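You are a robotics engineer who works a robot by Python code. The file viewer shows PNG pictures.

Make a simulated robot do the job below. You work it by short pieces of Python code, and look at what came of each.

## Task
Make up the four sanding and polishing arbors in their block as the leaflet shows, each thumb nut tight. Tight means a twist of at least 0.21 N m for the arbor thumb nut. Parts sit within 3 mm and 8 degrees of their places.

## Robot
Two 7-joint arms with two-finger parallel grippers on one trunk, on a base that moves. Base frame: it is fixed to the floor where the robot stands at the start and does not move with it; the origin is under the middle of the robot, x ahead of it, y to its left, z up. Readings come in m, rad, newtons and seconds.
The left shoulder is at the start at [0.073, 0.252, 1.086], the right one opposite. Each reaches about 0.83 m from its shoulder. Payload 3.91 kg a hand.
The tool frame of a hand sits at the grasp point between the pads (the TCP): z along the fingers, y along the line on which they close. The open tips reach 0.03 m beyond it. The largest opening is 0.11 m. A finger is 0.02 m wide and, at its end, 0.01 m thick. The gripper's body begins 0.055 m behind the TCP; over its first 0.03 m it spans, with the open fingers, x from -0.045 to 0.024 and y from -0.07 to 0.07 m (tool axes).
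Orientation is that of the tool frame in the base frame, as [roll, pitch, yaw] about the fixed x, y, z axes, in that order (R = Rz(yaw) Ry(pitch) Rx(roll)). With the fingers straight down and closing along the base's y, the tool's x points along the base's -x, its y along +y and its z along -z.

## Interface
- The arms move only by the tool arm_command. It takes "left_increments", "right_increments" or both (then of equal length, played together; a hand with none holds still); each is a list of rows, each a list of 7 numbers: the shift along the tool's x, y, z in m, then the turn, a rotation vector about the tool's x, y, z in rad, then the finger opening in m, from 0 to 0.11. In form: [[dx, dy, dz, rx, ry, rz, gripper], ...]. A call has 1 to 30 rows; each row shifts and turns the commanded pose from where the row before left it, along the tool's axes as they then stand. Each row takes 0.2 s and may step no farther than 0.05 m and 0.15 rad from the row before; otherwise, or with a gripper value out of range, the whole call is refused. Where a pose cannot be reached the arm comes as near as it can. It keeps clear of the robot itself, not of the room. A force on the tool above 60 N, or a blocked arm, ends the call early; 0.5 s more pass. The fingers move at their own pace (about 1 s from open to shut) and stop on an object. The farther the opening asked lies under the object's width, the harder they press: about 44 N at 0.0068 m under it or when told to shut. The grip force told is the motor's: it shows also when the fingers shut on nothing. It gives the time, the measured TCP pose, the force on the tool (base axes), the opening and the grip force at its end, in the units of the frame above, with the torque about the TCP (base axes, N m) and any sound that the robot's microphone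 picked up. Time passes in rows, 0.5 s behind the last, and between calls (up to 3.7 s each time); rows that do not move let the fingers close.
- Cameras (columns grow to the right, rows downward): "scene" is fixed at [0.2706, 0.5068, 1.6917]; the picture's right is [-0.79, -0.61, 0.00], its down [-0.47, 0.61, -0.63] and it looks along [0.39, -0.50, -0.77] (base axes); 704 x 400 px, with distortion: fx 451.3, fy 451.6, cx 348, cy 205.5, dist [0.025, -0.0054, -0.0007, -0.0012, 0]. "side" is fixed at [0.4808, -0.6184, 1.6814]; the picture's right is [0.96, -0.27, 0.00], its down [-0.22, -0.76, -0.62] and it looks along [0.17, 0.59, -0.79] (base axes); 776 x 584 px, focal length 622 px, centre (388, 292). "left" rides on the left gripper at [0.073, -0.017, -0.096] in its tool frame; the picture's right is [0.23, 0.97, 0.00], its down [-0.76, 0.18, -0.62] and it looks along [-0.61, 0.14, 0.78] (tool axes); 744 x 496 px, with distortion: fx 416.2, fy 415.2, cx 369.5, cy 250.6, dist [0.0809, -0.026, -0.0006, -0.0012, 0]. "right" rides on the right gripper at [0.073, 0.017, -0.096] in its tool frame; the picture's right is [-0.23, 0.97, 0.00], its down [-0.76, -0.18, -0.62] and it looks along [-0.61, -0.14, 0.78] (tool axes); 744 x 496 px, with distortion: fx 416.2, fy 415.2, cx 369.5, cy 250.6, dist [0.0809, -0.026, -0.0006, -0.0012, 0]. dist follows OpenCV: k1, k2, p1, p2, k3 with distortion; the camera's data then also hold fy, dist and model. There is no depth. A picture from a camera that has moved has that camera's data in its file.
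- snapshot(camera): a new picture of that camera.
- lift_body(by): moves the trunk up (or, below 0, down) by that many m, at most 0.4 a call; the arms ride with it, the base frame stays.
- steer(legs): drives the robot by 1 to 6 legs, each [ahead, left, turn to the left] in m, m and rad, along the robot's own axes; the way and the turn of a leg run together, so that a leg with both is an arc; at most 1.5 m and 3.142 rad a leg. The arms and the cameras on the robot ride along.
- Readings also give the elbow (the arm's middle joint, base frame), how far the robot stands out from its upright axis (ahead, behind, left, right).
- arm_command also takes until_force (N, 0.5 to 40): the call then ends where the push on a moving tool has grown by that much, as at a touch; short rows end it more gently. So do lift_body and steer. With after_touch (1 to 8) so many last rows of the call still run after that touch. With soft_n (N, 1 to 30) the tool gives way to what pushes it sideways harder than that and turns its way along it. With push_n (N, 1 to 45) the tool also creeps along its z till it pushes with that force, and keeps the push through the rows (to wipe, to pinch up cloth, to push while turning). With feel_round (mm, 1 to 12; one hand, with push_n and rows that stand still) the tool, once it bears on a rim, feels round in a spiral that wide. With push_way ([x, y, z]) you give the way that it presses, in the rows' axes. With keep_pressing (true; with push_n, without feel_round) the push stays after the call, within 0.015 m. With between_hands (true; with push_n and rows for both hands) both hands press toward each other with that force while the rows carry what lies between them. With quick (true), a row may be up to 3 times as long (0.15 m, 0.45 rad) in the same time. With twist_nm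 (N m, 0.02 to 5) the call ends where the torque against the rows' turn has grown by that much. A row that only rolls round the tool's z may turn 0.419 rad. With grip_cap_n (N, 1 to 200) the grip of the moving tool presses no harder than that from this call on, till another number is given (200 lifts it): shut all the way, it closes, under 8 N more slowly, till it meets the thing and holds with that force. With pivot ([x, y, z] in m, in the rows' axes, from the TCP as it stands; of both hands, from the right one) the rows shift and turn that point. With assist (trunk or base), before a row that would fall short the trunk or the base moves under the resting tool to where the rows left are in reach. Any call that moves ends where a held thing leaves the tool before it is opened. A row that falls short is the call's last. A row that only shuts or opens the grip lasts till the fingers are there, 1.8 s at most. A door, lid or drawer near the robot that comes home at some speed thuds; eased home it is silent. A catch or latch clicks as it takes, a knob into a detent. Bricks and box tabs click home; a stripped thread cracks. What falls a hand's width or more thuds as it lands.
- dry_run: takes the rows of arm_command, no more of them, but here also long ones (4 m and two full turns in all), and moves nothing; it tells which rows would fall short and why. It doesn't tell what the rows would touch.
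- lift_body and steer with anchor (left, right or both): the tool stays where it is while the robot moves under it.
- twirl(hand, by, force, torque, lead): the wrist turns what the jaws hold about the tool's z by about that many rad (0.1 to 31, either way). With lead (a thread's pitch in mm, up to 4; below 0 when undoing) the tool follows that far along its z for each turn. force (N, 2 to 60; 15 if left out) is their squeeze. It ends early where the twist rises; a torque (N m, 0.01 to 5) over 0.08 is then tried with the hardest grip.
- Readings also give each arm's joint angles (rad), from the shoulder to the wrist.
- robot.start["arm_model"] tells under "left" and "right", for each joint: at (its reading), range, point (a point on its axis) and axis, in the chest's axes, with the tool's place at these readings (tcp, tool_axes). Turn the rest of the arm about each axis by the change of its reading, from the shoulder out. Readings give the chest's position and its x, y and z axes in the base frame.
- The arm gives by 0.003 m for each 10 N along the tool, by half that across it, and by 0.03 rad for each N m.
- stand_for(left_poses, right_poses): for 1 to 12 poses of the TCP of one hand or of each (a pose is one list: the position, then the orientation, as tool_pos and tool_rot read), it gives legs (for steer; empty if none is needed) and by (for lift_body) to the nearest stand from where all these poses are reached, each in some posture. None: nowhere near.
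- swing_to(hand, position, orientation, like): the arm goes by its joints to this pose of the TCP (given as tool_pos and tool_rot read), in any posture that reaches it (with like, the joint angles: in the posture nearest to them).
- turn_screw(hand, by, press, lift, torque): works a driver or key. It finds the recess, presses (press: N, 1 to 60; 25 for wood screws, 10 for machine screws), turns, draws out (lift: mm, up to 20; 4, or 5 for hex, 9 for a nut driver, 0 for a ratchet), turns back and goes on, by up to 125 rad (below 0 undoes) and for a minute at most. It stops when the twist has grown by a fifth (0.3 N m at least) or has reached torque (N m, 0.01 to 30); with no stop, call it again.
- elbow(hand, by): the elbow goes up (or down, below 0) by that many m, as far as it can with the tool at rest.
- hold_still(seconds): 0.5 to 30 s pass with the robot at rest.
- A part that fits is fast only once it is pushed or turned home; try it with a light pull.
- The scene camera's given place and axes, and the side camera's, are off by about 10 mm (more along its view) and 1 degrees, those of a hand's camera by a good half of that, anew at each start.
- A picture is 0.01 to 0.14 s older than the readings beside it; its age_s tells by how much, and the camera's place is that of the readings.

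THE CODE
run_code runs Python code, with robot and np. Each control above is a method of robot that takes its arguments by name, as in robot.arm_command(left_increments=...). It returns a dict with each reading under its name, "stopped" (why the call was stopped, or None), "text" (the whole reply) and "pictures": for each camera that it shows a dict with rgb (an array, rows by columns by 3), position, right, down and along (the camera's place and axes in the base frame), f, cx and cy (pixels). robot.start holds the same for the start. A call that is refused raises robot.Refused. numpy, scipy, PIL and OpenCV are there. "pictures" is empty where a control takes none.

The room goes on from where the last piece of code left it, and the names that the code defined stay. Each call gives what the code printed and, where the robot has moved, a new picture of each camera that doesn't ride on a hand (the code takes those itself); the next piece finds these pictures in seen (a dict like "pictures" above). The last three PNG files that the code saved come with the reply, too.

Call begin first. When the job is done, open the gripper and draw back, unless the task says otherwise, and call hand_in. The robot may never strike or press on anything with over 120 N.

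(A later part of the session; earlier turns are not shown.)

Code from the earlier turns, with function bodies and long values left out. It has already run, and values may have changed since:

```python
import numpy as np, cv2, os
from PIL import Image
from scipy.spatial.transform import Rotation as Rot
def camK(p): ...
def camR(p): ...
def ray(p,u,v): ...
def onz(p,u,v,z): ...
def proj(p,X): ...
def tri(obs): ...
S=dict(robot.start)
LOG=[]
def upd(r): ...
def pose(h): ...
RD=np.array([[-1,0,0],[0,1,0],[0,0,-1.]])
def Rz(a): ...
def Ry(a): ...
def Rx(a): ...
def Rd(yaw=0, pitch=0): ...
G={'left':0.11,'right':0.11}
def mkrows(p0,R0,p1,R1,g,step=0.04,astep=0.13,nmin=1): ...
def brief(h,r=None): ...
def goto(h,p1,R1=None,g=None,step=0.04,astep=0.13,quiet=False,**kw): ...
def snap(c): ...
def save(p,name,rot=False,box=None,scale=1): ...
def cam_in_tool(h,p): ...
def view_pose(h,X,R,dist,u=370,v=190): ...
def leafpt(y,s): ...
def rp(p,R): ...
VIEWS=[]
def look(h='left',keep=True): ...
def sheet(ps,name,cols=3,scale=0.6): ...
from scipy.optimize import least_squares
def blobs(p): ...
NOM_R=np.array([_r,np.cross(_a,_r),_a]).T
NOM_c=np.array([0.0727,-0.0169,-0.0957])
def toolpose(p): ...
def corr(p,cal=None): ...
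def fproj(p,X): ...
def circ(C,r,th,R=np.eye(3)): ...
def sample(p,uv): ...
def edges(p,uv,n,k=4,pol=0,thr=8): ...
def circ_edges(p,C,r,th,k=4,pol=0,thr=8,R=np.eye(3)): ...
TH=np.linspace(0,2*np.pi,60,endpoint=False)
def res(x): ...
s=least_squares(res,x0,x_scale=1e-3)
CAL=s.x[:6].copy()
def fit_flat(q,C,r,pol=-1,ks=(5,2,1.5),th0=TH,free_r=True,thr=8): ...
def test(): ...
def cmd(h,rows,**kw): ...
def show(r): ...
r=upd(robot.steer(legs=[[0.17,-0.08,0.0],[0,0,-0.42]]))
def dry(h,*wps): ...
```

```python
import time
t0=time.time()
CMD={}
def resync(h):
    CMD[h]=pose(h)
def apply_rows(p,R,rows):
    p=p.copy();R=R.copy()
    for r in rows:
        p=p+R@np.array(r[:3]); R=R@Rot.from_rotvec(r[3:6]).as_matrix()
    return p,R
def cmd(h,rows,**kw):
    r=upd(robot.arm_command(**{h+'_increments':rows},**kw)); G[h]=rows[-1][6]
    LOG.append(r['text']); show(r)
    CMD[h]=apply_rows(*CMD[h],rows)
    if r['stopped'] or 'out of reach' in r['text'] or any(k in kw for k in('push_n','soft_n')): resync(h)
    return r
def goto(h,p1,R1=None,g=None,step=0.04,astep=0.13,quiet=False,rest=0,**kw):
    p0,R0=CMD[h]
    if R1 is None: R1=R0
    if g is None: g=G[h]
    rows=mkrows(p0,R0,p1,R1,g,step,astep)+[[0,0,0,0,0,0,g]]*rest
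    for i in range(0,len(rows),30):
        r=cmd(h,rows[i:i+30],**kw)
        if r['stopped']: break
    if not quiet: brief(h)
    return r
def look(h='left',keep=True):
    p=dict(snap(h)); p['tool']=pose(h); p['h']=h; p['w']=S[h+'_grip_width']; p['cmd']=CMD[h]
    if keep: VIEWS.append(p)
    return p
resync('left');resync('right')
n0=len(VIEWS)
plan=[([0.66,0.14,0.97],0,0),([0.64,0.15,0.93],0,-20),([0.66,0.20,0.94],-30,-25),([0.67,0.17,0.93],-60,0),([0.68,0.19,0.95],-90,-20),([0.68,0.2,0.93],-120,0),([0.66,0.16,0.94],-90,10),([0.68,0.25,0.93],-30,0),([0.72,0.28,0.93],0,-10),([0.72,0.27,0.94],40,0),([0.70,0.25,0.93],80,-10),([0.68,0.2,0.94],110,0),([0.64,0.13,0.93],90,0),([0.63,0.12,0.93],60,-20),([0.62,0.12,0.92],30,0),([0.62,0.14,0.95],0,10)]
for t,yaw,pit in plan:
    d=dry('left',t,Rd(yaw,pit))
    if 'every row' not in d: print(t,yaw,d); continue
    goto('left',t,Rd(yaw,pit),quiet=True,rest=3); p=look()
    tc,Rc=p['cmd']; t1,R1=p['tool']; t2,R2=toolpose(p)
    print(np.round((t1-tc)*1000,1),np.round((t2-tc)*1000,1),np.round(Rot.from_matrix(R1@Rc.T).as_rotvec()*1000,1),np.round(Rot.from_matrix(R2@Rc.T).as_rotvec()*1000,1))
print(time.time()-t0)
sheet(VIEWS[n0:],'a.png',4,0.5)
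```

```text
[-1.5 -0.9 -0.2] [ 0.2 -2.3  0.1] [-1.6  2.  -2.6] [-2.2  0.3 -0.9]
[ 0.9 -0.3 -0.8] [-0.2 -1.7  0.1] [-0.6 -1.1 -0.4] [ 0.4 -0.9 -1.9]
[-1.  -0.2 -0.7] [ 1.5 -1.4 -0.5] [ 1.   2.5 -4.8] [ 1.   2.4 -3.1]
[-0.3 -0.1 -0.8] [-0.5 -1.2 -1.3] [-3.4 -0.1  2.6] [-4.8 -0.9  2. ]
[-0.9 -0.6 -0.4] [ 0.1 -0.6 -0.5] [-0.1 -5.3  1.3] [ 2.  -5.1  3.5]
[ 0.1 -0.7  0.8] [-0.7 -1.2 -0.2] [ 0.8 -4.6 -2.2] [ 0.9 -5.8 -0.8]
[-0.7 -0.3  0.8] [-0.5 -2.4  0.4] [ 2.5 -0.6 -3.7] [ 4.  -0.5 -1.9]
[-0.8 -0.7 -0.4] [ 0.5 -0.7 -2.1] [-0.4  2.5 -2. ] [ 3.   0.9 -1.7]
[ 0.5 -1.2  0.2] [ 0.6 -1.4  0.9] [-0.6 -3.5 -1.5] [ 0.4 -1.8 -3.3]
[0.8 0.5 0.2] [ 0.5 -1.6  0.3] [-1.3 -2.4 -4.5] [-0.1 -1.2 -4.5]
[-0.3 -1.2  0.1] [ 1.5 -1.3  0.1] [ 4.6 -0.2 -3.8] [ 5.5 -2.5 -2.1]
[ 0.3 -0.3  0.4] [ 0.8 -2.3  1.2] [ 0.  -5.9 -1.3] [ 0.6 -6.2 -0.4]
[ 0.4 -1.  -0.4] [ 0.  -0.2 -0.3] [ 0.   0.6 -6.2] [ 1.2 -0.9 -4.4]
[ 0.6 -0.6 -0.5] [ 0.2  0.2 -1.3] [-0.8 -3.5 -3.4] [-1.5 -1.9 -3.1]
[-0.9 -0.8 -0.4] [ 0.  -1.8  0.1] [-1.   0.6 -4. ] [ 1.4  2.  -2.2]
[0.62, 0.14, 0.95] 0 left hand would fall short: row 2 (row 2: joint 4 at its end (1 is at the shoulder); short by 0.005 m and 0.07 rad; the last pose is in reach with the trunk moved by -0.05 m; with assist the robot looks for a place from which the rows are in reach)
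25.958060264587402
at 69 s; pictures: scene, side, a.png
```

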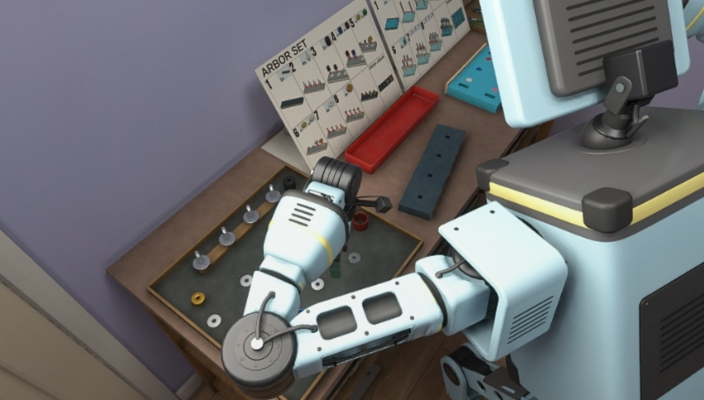

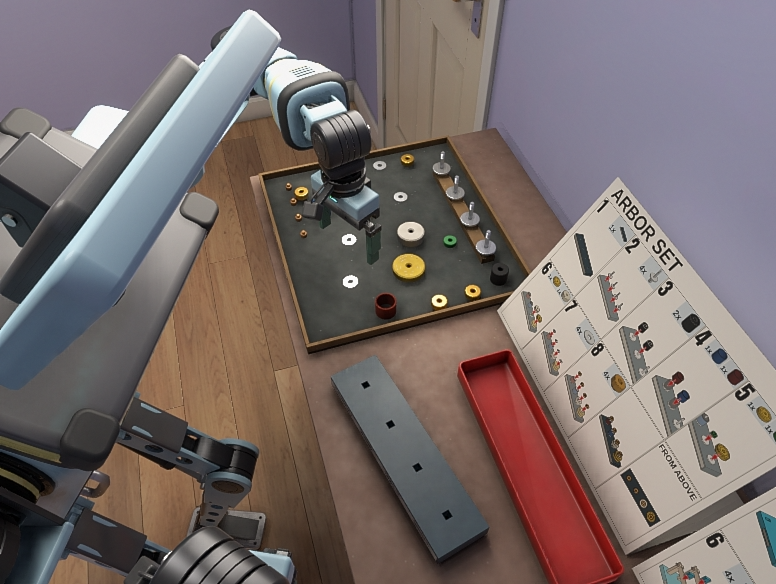

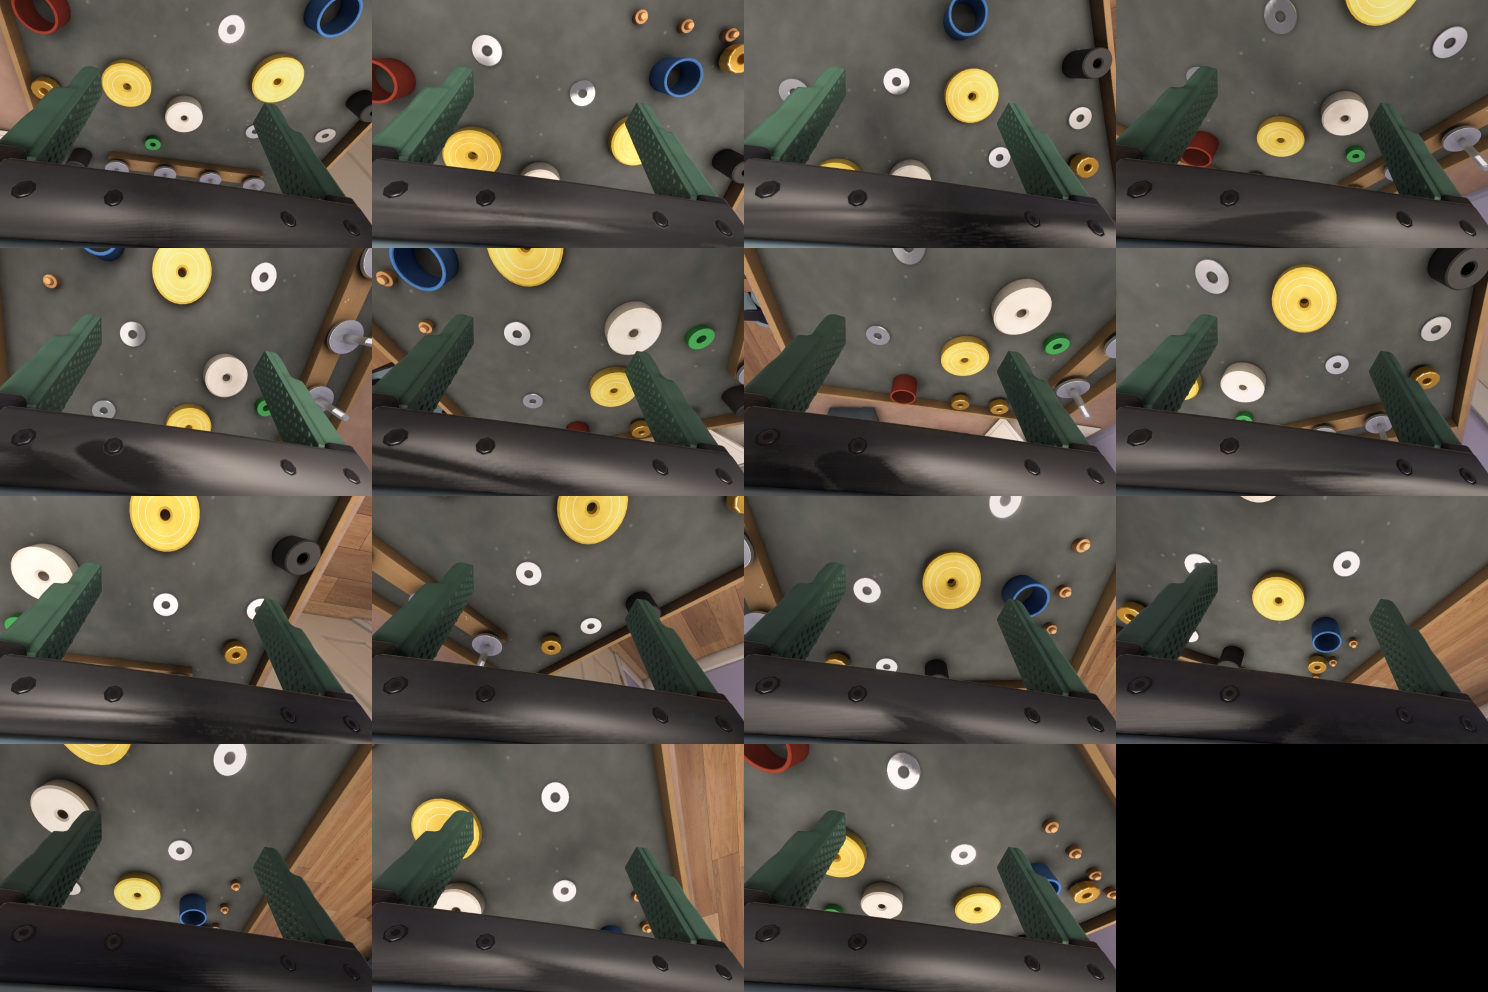

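```python
def best_tool(p,usecmd=True):
    t1,R1=p['tool']; t2,R2=toolpose(p) if 'T' not in p else p['T0']
    R=Rot.from_matrix([R1,R2]).mean().as_matrix()
    t=(t1+t2)/2
    return t,R
def mkcam(p,t,R,cal=None):
    cal=CAL if cal is None else cal
    q=dict(p); q['T0']=p.get('T0',None) or toolpose(p)
    Rc=R@Rot.from_rotvec(cal[3:6]).as_matrix()@NOM_R
    q['position']=t+R@(NOM_c+cal[:3]); q['right'],q['down'],q['along']=Rc.T; q['T']=(t,R); return q
def corr(p,cal=None): return mkcam(p,*best_tool(p),cal)
FE={'w1':([0.6122,0.0825,0.8254],0.0135,-1),'w2':([0.6327,0.1838,0.8254],0.0135,-1),'w3':([0.7588,0.2712,0.8254],0.0135,-1),'w4':([0.7425,0.3753,0.8254],0.0135,-1)}
Q=[corr(p) for p in VIEWS]
Xw,_=tri([(Q[0],279.3,235.4),(Q[3],235.7,183.4),(Q[6],414.9,278.2),(Q[7],510.5,207.9)]); print('white',Xw,_)
Xy,_=tri([(Q[0],290/.7,126/.7),(Q[6],266/.7,(781-694.4)/.7),(Q[3],262/.7,(544-347.2)/.7)]); print('yellowA',Xy,_)
Xy2,_=tri([(Q[4],(722-520.8)/.7,(430-347.2)/.7),(Q[6],241/.7,(921-694.4)/.7),(Q[8],(1433-1041.6)/.7,(760-694.4)/.7)]); print('yellowB',Xy2,_)
Xg,_=tri([(Q[0],166/.7,195/.7),(Q[7],(959-520.8)/.7,(839-694.4)/.7),(Q[3],74/.7,(441-347.2)/.7)]); print('green',Xg,_)
FE.update(white=(Xw,0.0043,1),yA=(Xy,0.0043,1),yB=(Xy2,0.0043,1),green=(Xg,0.0043,1))
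names=list(FE); obs=[]
for i,q in enumerate(Q):
    for j,nm in enumerate(names):
        C,r,pol=FE[nm]; uv=fproj(q,C)[0]
        if not(25<uv[0]<720 and 25<uv[1]<330) or (np.array(C)-q['position'])@q['along']<0: continue
        try: C2,r2,e,n=fit_flat(q,C,r,pol,ks=(6,3,1.5) if pol<0 else (4,2.5,1.5),thr=5)
        except Exception as ex: continue
        good=n>=54 and e<0.5 and abs(r2-r)<0.0005 and np.linalg.norm(C2-C)<0.003
        if good: obs.append((i,j,fproj(q,C2)[0],r2))
print(len(obs),[ (nm,sum(o[1]==j for o in obs),np.round(np.mean([o[3] for o in obs if o[1]==j])*1000,2)) for j,nm in enumerate(names)])
nv=len(VIEWS); BT=[best_tool(p) for p in VIEWS]; nf=len(names)
def unpack(x): return x[:6],x[6:9],x[9:9+3*nf].reshape(-1,3),x[9+3*nf:].reshape(-1,6)
def res(x):
    cal,off,X,D=unpack(x)
    Qs=[mkcam(Q[i],BT[i][0]+D[i,:3],Rot.from_rotvec(D[i,3:]).as_matrix()@BT[i][1],cal) for i in range(nv)]
    r=[(fproj(Qs[i],X[j])[0]-uv)/(0.15 if j<4 else 0.3)*(1 if i>=n0 else 0.7) for i,j,uv,_ in obs]
    r.append((D[:,:3]/0.0005).ravel()); r.append((D[:,3:]/0.001).ravel())
    r+= [(BT[i][0]+D[i,:3]-VIEWS[i]['cmd'][0]-off)/0.0006 for i in range(n0,nv)]
    r.append((X[1:4,2]-X[0,2])/0.0001)
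    return np.concatenate(r)
x0=np.r_[CAL,np.zeros(3),np.array([FE[n][0] for n in names]).ravel(),np.zeros(6*nv)]
s=least_squares(res,x0,x_scale=1e-3,loss='soft_l1',f_scale=2,max_nfev=15)
cal,off,X,D=unpack(s.x); J=s.jac; sd_=np.sqrt(np.diag(np.linalg.inv(J.T@J)))
print('cal',cal*1000,sd_[:6]*1000,'off',off*1000); print(dict(zip(names,np.round(X,4).tolist())),sd_[9:15]*1000)
print('rms',np.std(s.fun[:2*len(obs)]),np.std(D,0)*1000)
print(np.round(np.array([BT[i][0]+D[i,:3]-VIEWS[i]['cmd'][0]-off for i in range(n0,nv)])*1000,2).T)
```

```text
white [0.747  0.1593 0.8412] [0.0003, 0.0003, 0.0006, 0.0001]
yellowA [0.6731 0.2564 0.8352] [0.0002, 0.0003, 0.0003]
yellowB [0.72   0.0805 0.8335] [0.0007, 0.0009, 0.0012]
green [0.8145 0.1256 0.8317] [0.0009, 0.0005, 0.0004]
numpy/_core/_methods.py:222: RuntimeWarning: Degrees of freedom <= 0 for slice
  ret = _var(a, axis=axis, dtype=dtype, out=out, ddof=ddof,
numpy/_core/_methods.py:180: RuntimeWarning: invalid value encountered in divide
  arrmean = um.true_divide(arrmean, div, out=arrmean,
numpy/_core/_methods.py:214: RuntimeWarning: invalid value encountered in scalar divide
  ret = ret.dtype.type(ret / rcount)
103 [('w1', 10, np.float64(13.79)), ('w2', 19, np.float64(13.7)), ('w3', 12, np.float64(13.66)), ('w4', 5, np.float64(13.6)), ('white', 17, np.float64(4.31)), ('yA', 18, np.float64(4.32)), ('yB', 12, np.float64(4.4)), ('green', 10, np.float64(4.35))]
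cal [ 3.5923 -0.9314  1.7879 -4.2241 -7.7723 -4.4978] [0.2448 0.2584 0.6348 0.7886 0.7821 1.4993] off [ 0.1356 -0.9501 -0.3559]
{'w1': [0.6118, 0.083, 0.8251], 'w2': [0.6327, 0.1838, 0.8252], 'w3': [0.759, 0.2713, 0.825], 'w4': [0.7433, 0.3755, 0.825], 'white': [0.7466, 0.1587, 0.8411], 'yA': [0.6727, 0.2555, 0.836], 'yB': [0.7197, 0.0814, 0.836], 'green': [0.8134, 0.1253, 0.8323]} [0.219  0.2368 0.6496 0.1398 0.1425 0.6432]
rms 0.6707936319761164 [0.3513 0.431  0.466  0.2465 0.1459 0.2822]
[[-0.46  0.37  0.31 -0.08 -0.43 -0.15 -0.4  -0.44  0.43  0.19 -0.1  -0.11  0.37  0.58 -0.08]
 [-0.18 -0.78 -0.22  0.08 -0.28  0.4   0.3   0.46  0.03  0.52  0.22 -0.22 -0.13  0.18 -0.48]
 [ 0.42 -0.51 -0.85 -0.16  0.33  0.19  0.79 -0.29 -0.03 -0.27  0.    0.63  0.01 -0.39  0.1 ]]
at 69 s; pictures: none, as the robot has not moved
```

```python
CAL=cal.copy(); CMDOFF=off.copy(); FX=dict(zip(names,X))
def look(h='left',keep=True):
    p=dict(snap(h)); p['tool']=pose(h); p['h']=h; p['w']=S[h+'_grip_width']; p['cmd']=CMD[h]
    q=corr(p) if h=='left' else p
    if keep: VIEWS.append(q)
    return q
goto('left',[0.70,0.16,0.96],Rd(10,0),quiet=True)
AV=[]
for t,yaw,pit in [([0.79,0.20,0.90],0,30),([0.80,0.14,0.95],0,0),([0.85,0.19,0.95],-80,0),([0.85,0.12,0.95],-80,0)]:
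    d=dry('left',t,Rd(yaw,pit))
    if 'every row' not in d: print(t,yaw,d); continue
    goto('left',t,Rd(yaw,pit),rest=3); AV.append(look())
save(AV[0],'a.png',rot=True,box=(100,0,644,360),scale=2.4)
save(AV[1],'b.png',rot=True,box=(100,0,644,360),scale=2.4)
save(AV[3],'c.png',rot=True,box=(100,0,644,360),scale=2.4)
```

```text
left pos [0.7894 0.1991 0.8988] rot [3.141 0.525 3.136] F [-0.1, -0.3, -0.3] T [0.03, 0.01, 0.0] w 0.1098 gf 0.1 stop None
left pos [0.8006 0.1384 0.9499] rot [-3.141 -0.002  3.134] F [-0.6, 0.2, 0.2] T [0.02, -0.01, 0.0] w 0.1098 gf 0.1 stop None
left pos [0.8487 0.1885 0.949 ] rot [-3.141 -0.001  1.746] F [-0.5, -0.3, 0.2] T [-0.01, 0.01, 0.0] w 0.1098 gf 0.1 stop None
left pos [0.8493 0.1203 0.9485] rot [ 3.141 -0.001  1.747] F [-0.1, -0.3, -0.2] T [-0.04, -0.03, 0.0] w 0.1098 gf 0.1 stop None
at 78 s; pictures: scene, side, a.png, b.png, c.png
```

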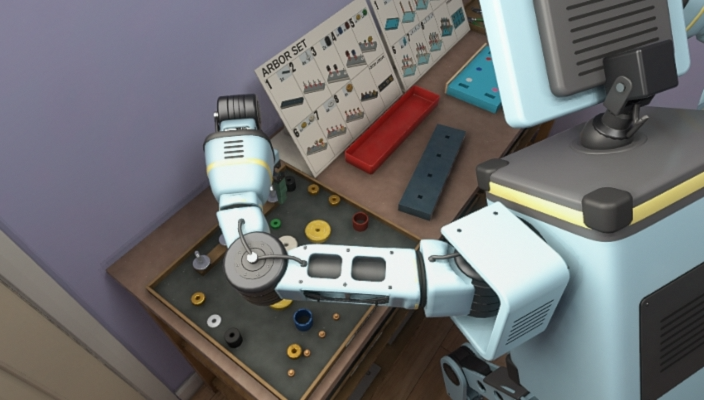

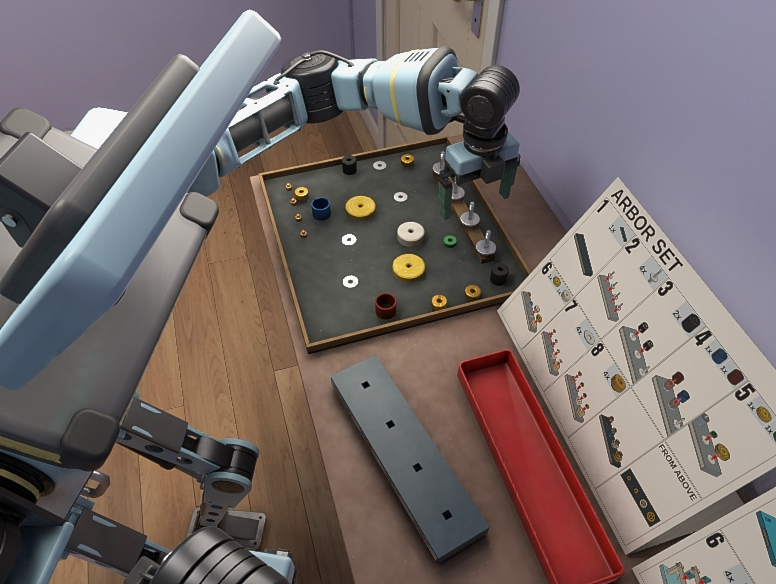

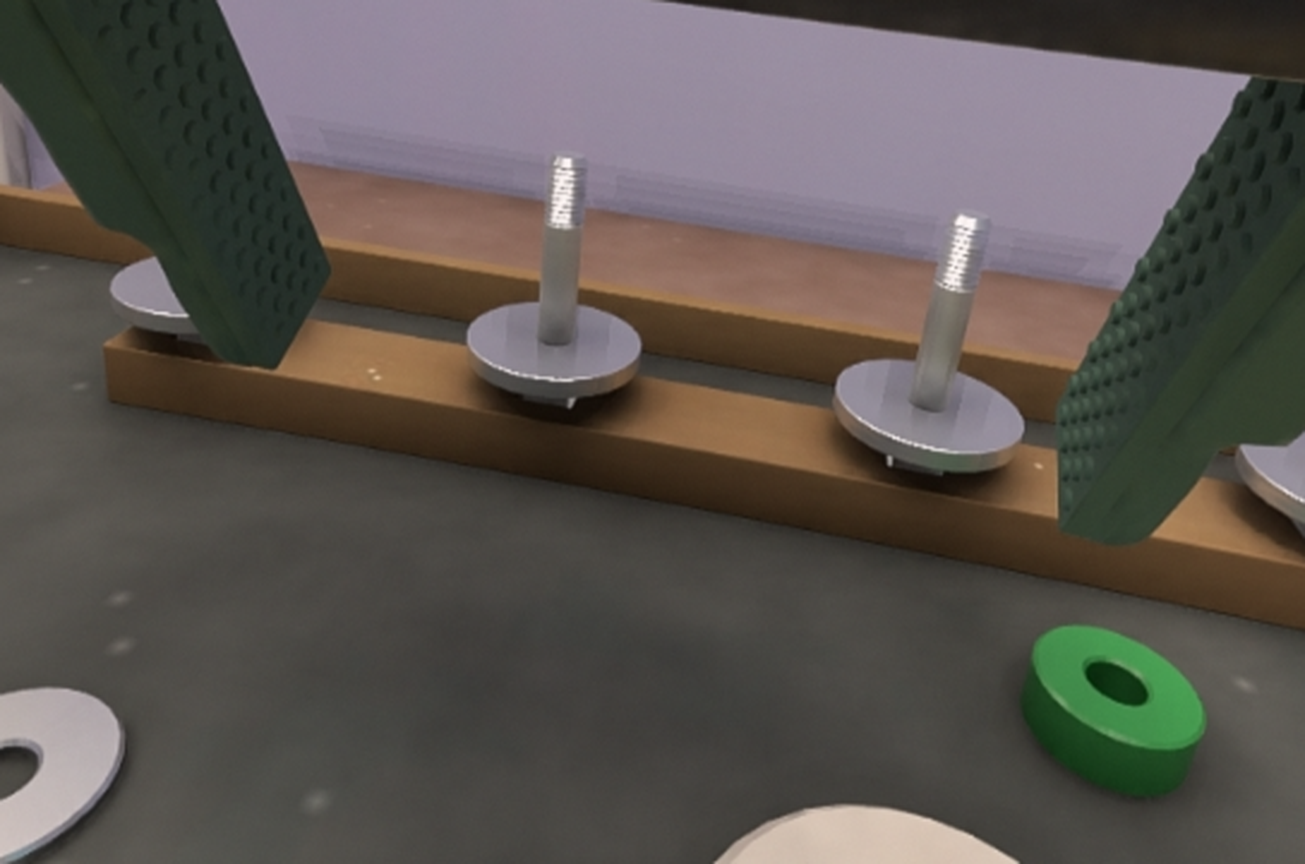

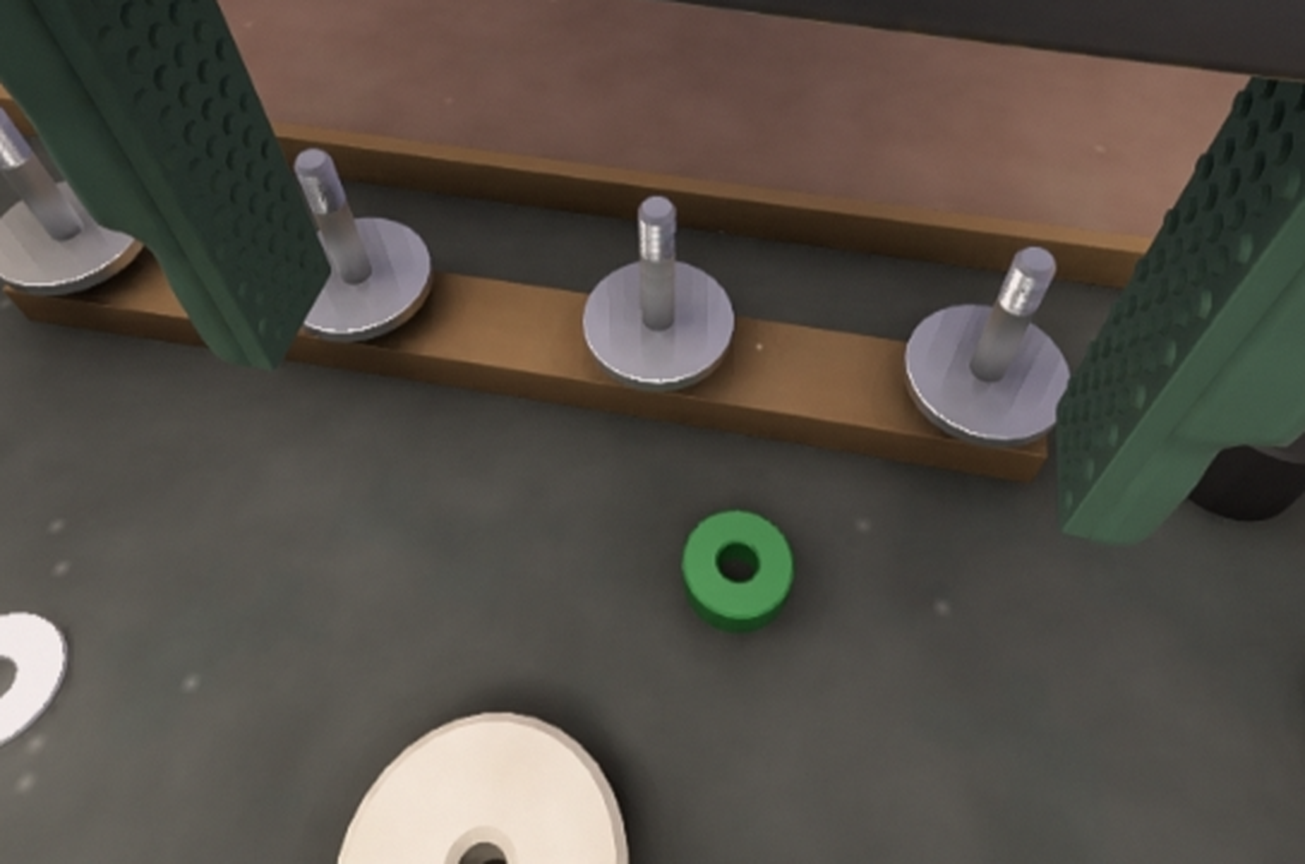

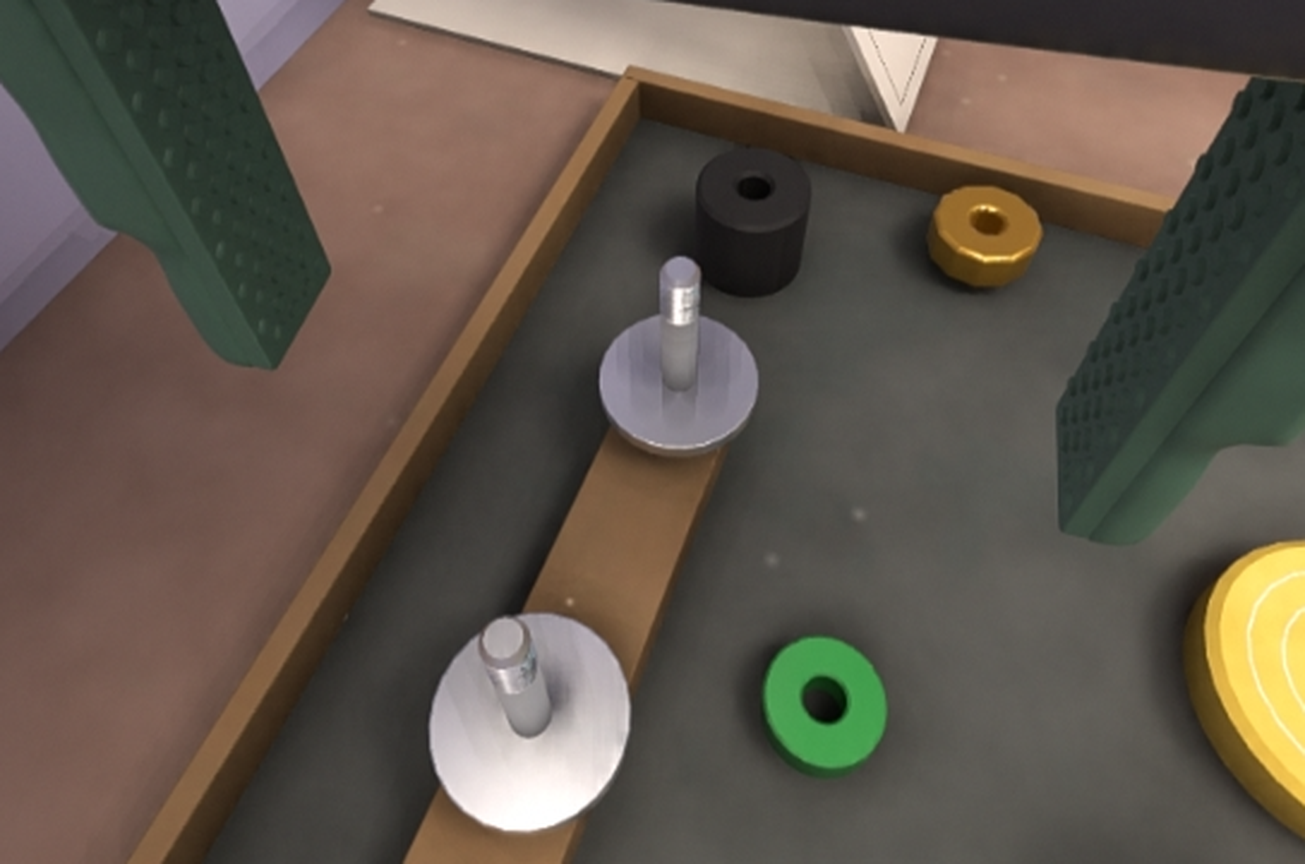

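```python
goto('left',[0.78,0.17,0.96],Rd(0,0),quiet=True)
for t,yaw,pit in [([0.785,0.14,0.885],0,38),([0.785,0.235,0.885],0,38)]:
    d=dry('left',t,Rd(yaw,pit))
    if 'every row' not in d: print(t,yaw,d); continue
    goto('left',t,Rd(yaw,pit),rest=3); AV.append(look())
save(AV[-2],'a.png',rot=True,box=(150,50,600,300),scale=3)
save(AV[-1],'b.png',rot=True,box=(150,50,600,300),scale=3)
goto('left',[0.76,0.2,0.97],Rd(0,0))
```

```text
left pos [0.7846 0.1385 0.8844] rot [-3.138  0.662  3.14 ] F [0.9, 0.7, -0.1] T [-0.03, -0.01, 0.01] w 0.1098 gf 0.1 stop None
left pos [0.7853 0.2342 0.8832] rot [-3.138  0.662  3.14 ] F [-0.2, -0.1, 0.1] T [-0.03, 0.02, 0.0] w 0.1098 gf 0.1 stop None
left pos [0.7582 0.1985 0.9696] rot [ 3.138 -0.002  3.135] F [0.0, -1.0, -0.8] T [0.03, -0.01, 0.05] w 0.1098 gf 0.1 stop None
at 85 s; pictures: scene, side, a.png, b.png
```

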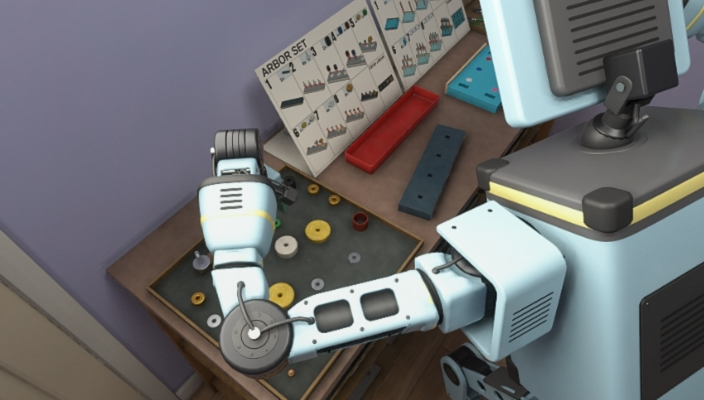

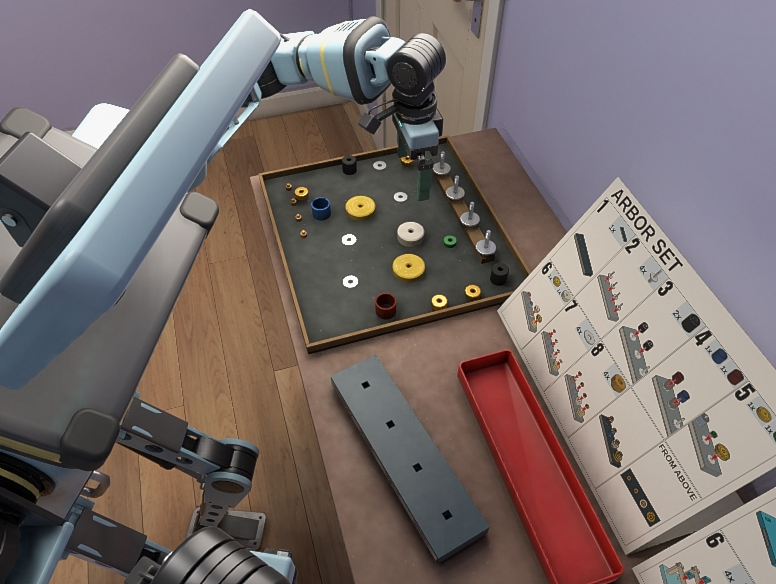

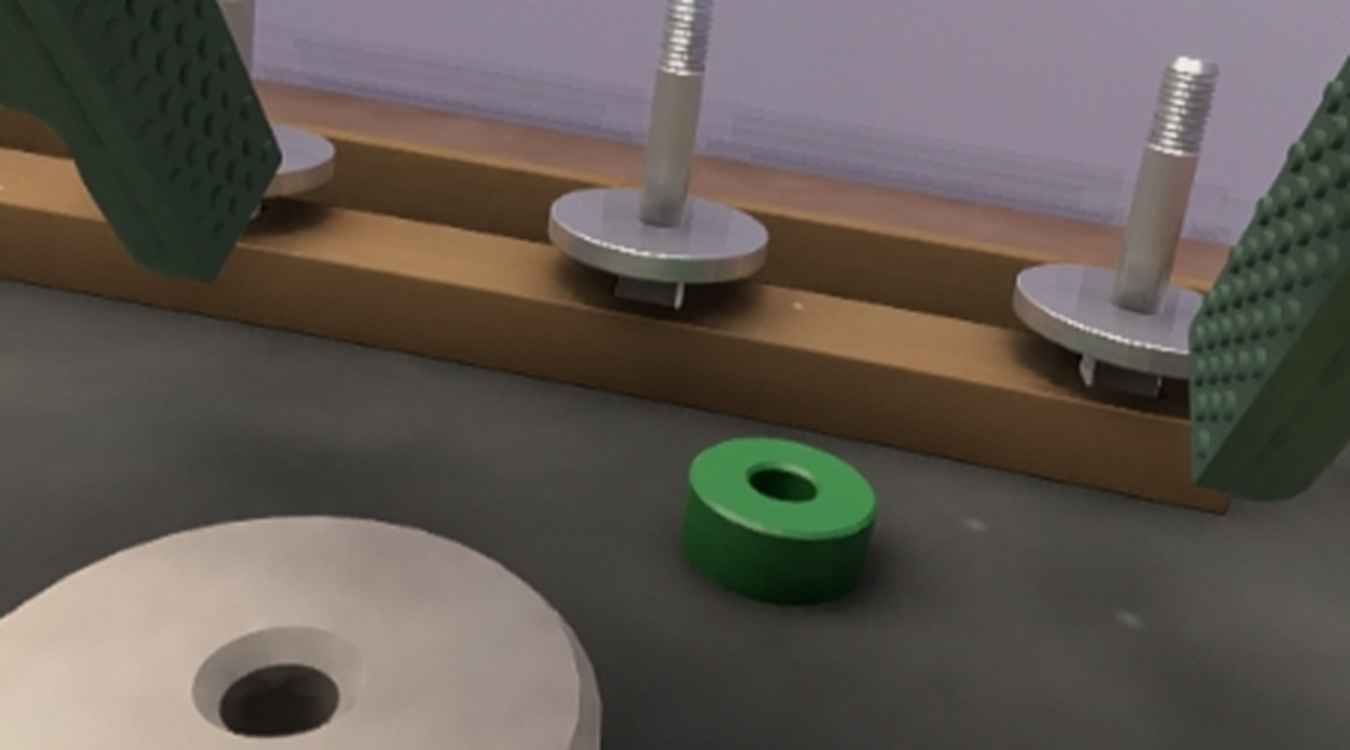

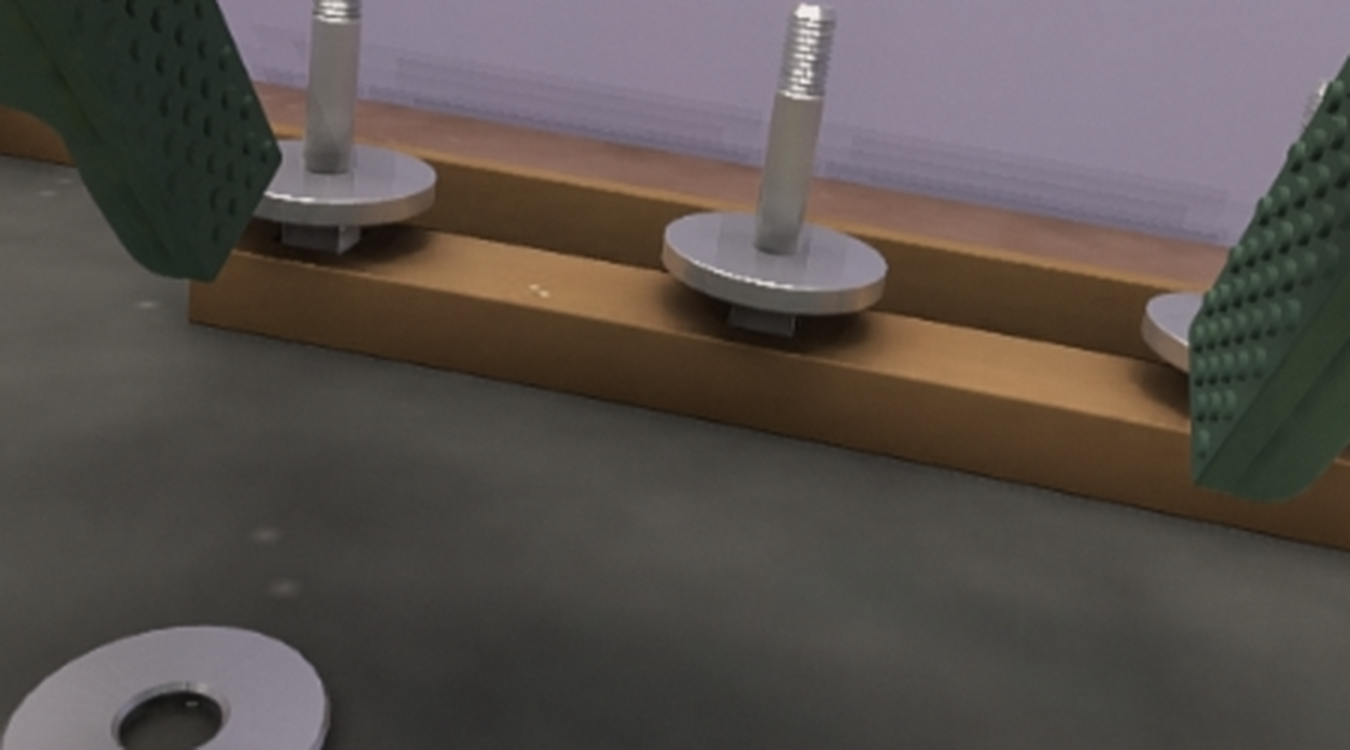

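```python
def toolcam(h='left'):
    q=dict(VIEWS[0]); q.pop('_f',None); return mkcam(q,np.zeros(3),np.eye(3))
TC=toolcam()
def finger_boxes(w,m=0.0):
    out=[]
    for sgn in(1,-1):
        pts=[[x,sgn*y,z] for x in(-0.01-m,0.01+m) for y,z in[(w/2-m,0.03+m),(w/2+0.01+m,0.03+m),(w/2+0.011+m,0.005),(w/2-m,-0.055),(w/2+0.022+m,-0.055),(w/2+0.02+m,0.005)]]
        out.append(np.array(pts))
    return out
def fmask(w,m=0.001):
    M=np.zeros((496,744),np.uint8)
    for b in finger_boxes(w,m):
        cv2.fillConvexPoly(M,cv2.convexHull(np.round(fproj(TC,b)).astype(np.int32)),1)
    cv2.fillConvexPoly(M,np.array([[0,308],[744,392],[744,496],[0,496]]),1)
    return M>0
def overlay(q,curves,name,box=None,scale=3,rot=True,pts=None):
    box=box or (0,0,744,496); box=[int(b) for b in box]
    im=np.array(Image.fromarray(q['rgb']).crop(box).resize((int((box[2]-box[0])*scale),int((box[3]-box[1])*scale)),Image.BICUBIC))
    cols=[(255,0,0),(0,255,255),(255,0,255),(0,255,0),(255,255,0),(0,128,255)]
    T=lambda uv:((np.array(uv)+0.5-box[:2])*scale-0.5)
    for i,c in enumerate(curves):
        cv2.polylines(im,[np.round(T(c)*16).astype(np.int32)],False,cols[i%6],1,cv2.LINE_AA,4)
    if pts is not None:
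        for u in T(pts): cv2.circle(im,tuple(np.round(u*16).astype(int)),16,(255,255,0),-1,cv2.LINE_AA,4)
    if rot: im=im[::-1,::-1]
    if name: Image.fromarray(im).save(name)
    return im
w=0.1098
cv=[fproj(TC,np.array([[0.01,s*w/2,-0.055],[0.01,s*w/2,0.03],[-0.01,s*w/2,0.03],[-0.01,s*w/2,-0.055]])) for s in(1,-1)]+[fproj(TC,np.array([[0.01,s*w/2,0.03],[0.01,s*(w/2+0.01),0.03],[0.01,s*(w/2+0.01),0.0]])) for s in(1,-1)]
overlay(AV[1],cv,'a.png',box=(60,100,680,400),scale=2.4)
def unrot(u,v,box,scale): return box[2]-0.5-(u+0.5)/scale, box[3]-0.5-(v+0.5)/scale
b1=(100,0,644,360);b2=(150,50,600,300)
print('A3 base',tri([(AV[0],*unrot(930,400,b1,2.4)),(AV[1],*unrot(659,318,b1,2.4)),(AV[3],*unrot(530,718,b1,2.4)),(AV[4],*unrot(660,220,b2,3))]))
print('A3 top',tri([(AV[0],*unrot(970,216,b1,2.4)),(AV[1],*unrot(657,208,b1,2.4)),(AV[3],*unrot(505,636,b1,2.4))]))
print('A4 base',tri([(AV[1],*unrot(988,367,b1,2.4)),(AV[3],*unrot(679,378,b1,2.4)),(AV[4],*unrot(1135,303,b2,3))]))
print('A4 top',tri([(AV[1],*unrot(1035,260,b1,2.4)),(AV[3],*unrot(680,267,b1,2.4)),(AV[4],*unrot(1195,60,b2,3))]))
print('A2 base',tri([(AV[0],*unrot(555,338,b1,2.4)),(AV[1],*unrot(353,272,b1,2.4)),(AV[5],*unrot(775,246,b2,3))]))
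print('A1 base',tri([(AV[1],*unrot(64,230,b1,2.4)),(AV[5],*unrot(326,168,b2,3))]))
print('rack corner top',tri([(AV[0],*unrot(105,346,b1,2.4)),(AV[5],*unrot(190,280,b2,3))]))
print('rack bottom L',onz(AV[5],*unrot(190,322,b2,3),0.824),'R',onz(AV[4],*unrot(1227,513,b2,3),0.824),onz(AV[1],*unrot(1037,481,b1,2.4),0.824))
```

```text
A3 base (array([0.8601, 0.153 , 0.8501]), [0.0008, 0.0006, 0.0013, 0.0004])
A3 top (array([0.8603, 0.1533, 0.889 ]), [0.0003, 0.0005, 0.0002])
A4 base (array([0.8629, 0.0773, 0.8503]), [0.0006, 0.0008, 0.0004])
A4 top (array([0.8633, 0.0772, 0.889 ]), [0.0004, 0.0004, 0.0003])
A2 base (array([0.8563, 0.229 , 0.8506]), [0.0005, 0.0003, 0.0007])
A1 base (array([0.853 , 0.3038, 0.8505]), [0.0001, 0.0001])
rack corner top (array([0.8523, 0.327 , 0.8283]), [0.002, 0.002])
rack bottom L [0.8426 0.3197 0.824 ] R [0.8535 0.0599 0.824 ] [0.8516 0.059  0.824 ]
at 85 s; pictures: a.png
```

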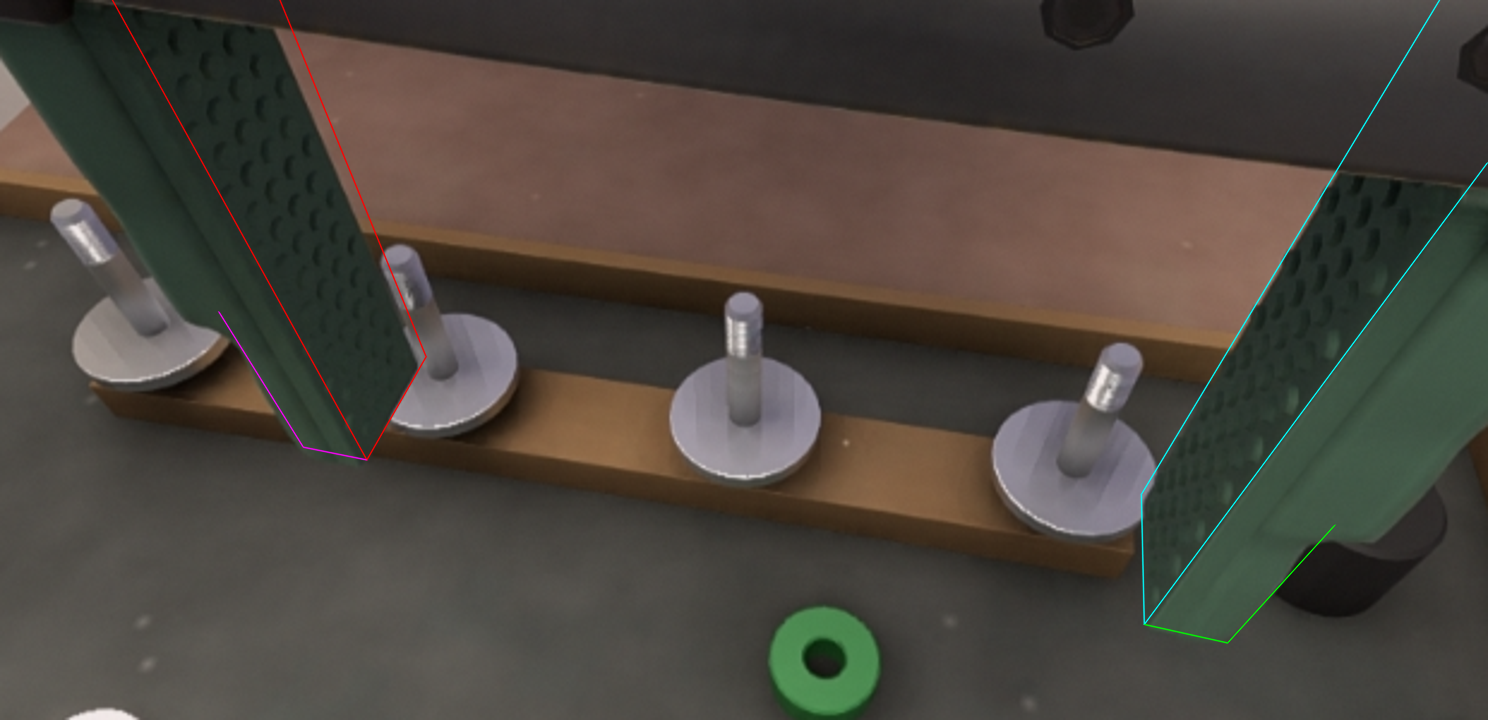

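```python
goto('left',[0.68,0.0,0.98],Rd(10,0),quiet=True)
BV=[]
for t,yaw,pit in [([0.575,-0.17,0.93],14,0),([0.59,-0.25,0.97],14,-15),([0.615,-0.32,0.92],14,0),([0.61,-0.28,0.94],-60,0),([0.59,-0.2,0.93],-70,0),([0.59,-0.2,0.93],80,0)]:
    d=dry('left',t,Rd(yaw,pit))
    if 'every row' not in d: print(t,yaw,d); continue
    goto('left',t,Rd(yaw,pit),rest=3); BV.append(look())
print(S['left_joint angles'])
sheet([p['rgb'][::-1,::-1] for p in BV],'a.png',2,1.0)
save(BV[0],'b.png',rot=True,box=(200,20,600,250),scale=3)
```

```text
left pos [ 0.575  -0.1701  0.9312] rot [ 3.137  0.002 -2.903] F [0.3, 0.4, -0.7] T [-0.01, -0.02, 0.03] w 0.1098 gf 0.1 stop None
left pos [ 0.5888 -0.249   0.968 ] rot [ 3.139 -0.264 -2.901] F [1.4, 0.4, -0.4] T [0.01, -0.02, -0.01] w 0.1098 gf 0.0 stop None
left pos [ 0.6128 -0.3212  0.9189] rot [ 3.142  0.001 -2.9  ] F [-1.0, -0.2, -0.9] T [0.02, -0.02, 0.0] w 0.1098 gf 0.1 stop None
left pos [ 0.6095 -0.2792  0.9389] rot [3.14  0.004 2.096] F [0.1, -0.3, -0.1] T [0.03, 0.01, 0.01] w 0.1098 gf 0.0 stop None
left pos [ 0.5896 -0.2004  0.9304] rot [3.141 0.003 1.919] F [0.2, 0.5, 0.4] T [0.02, -0.03, 0.01] w 0.1098 gf 0.0 stop None
left pos [ 0.5889 -0.2007  0.9295] rot [-3.138  0.    -1.749] F [0.9, -0.4, -0.3] T [-0.02, -0.02, 0.0] w 0.1098 gf 0.0 stop None
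[2.911, 0.136, -2.365, 1.965, 2.293, -0.836, 3.012]
at 101 s; pictures: scene, side, a.png, b.png
```

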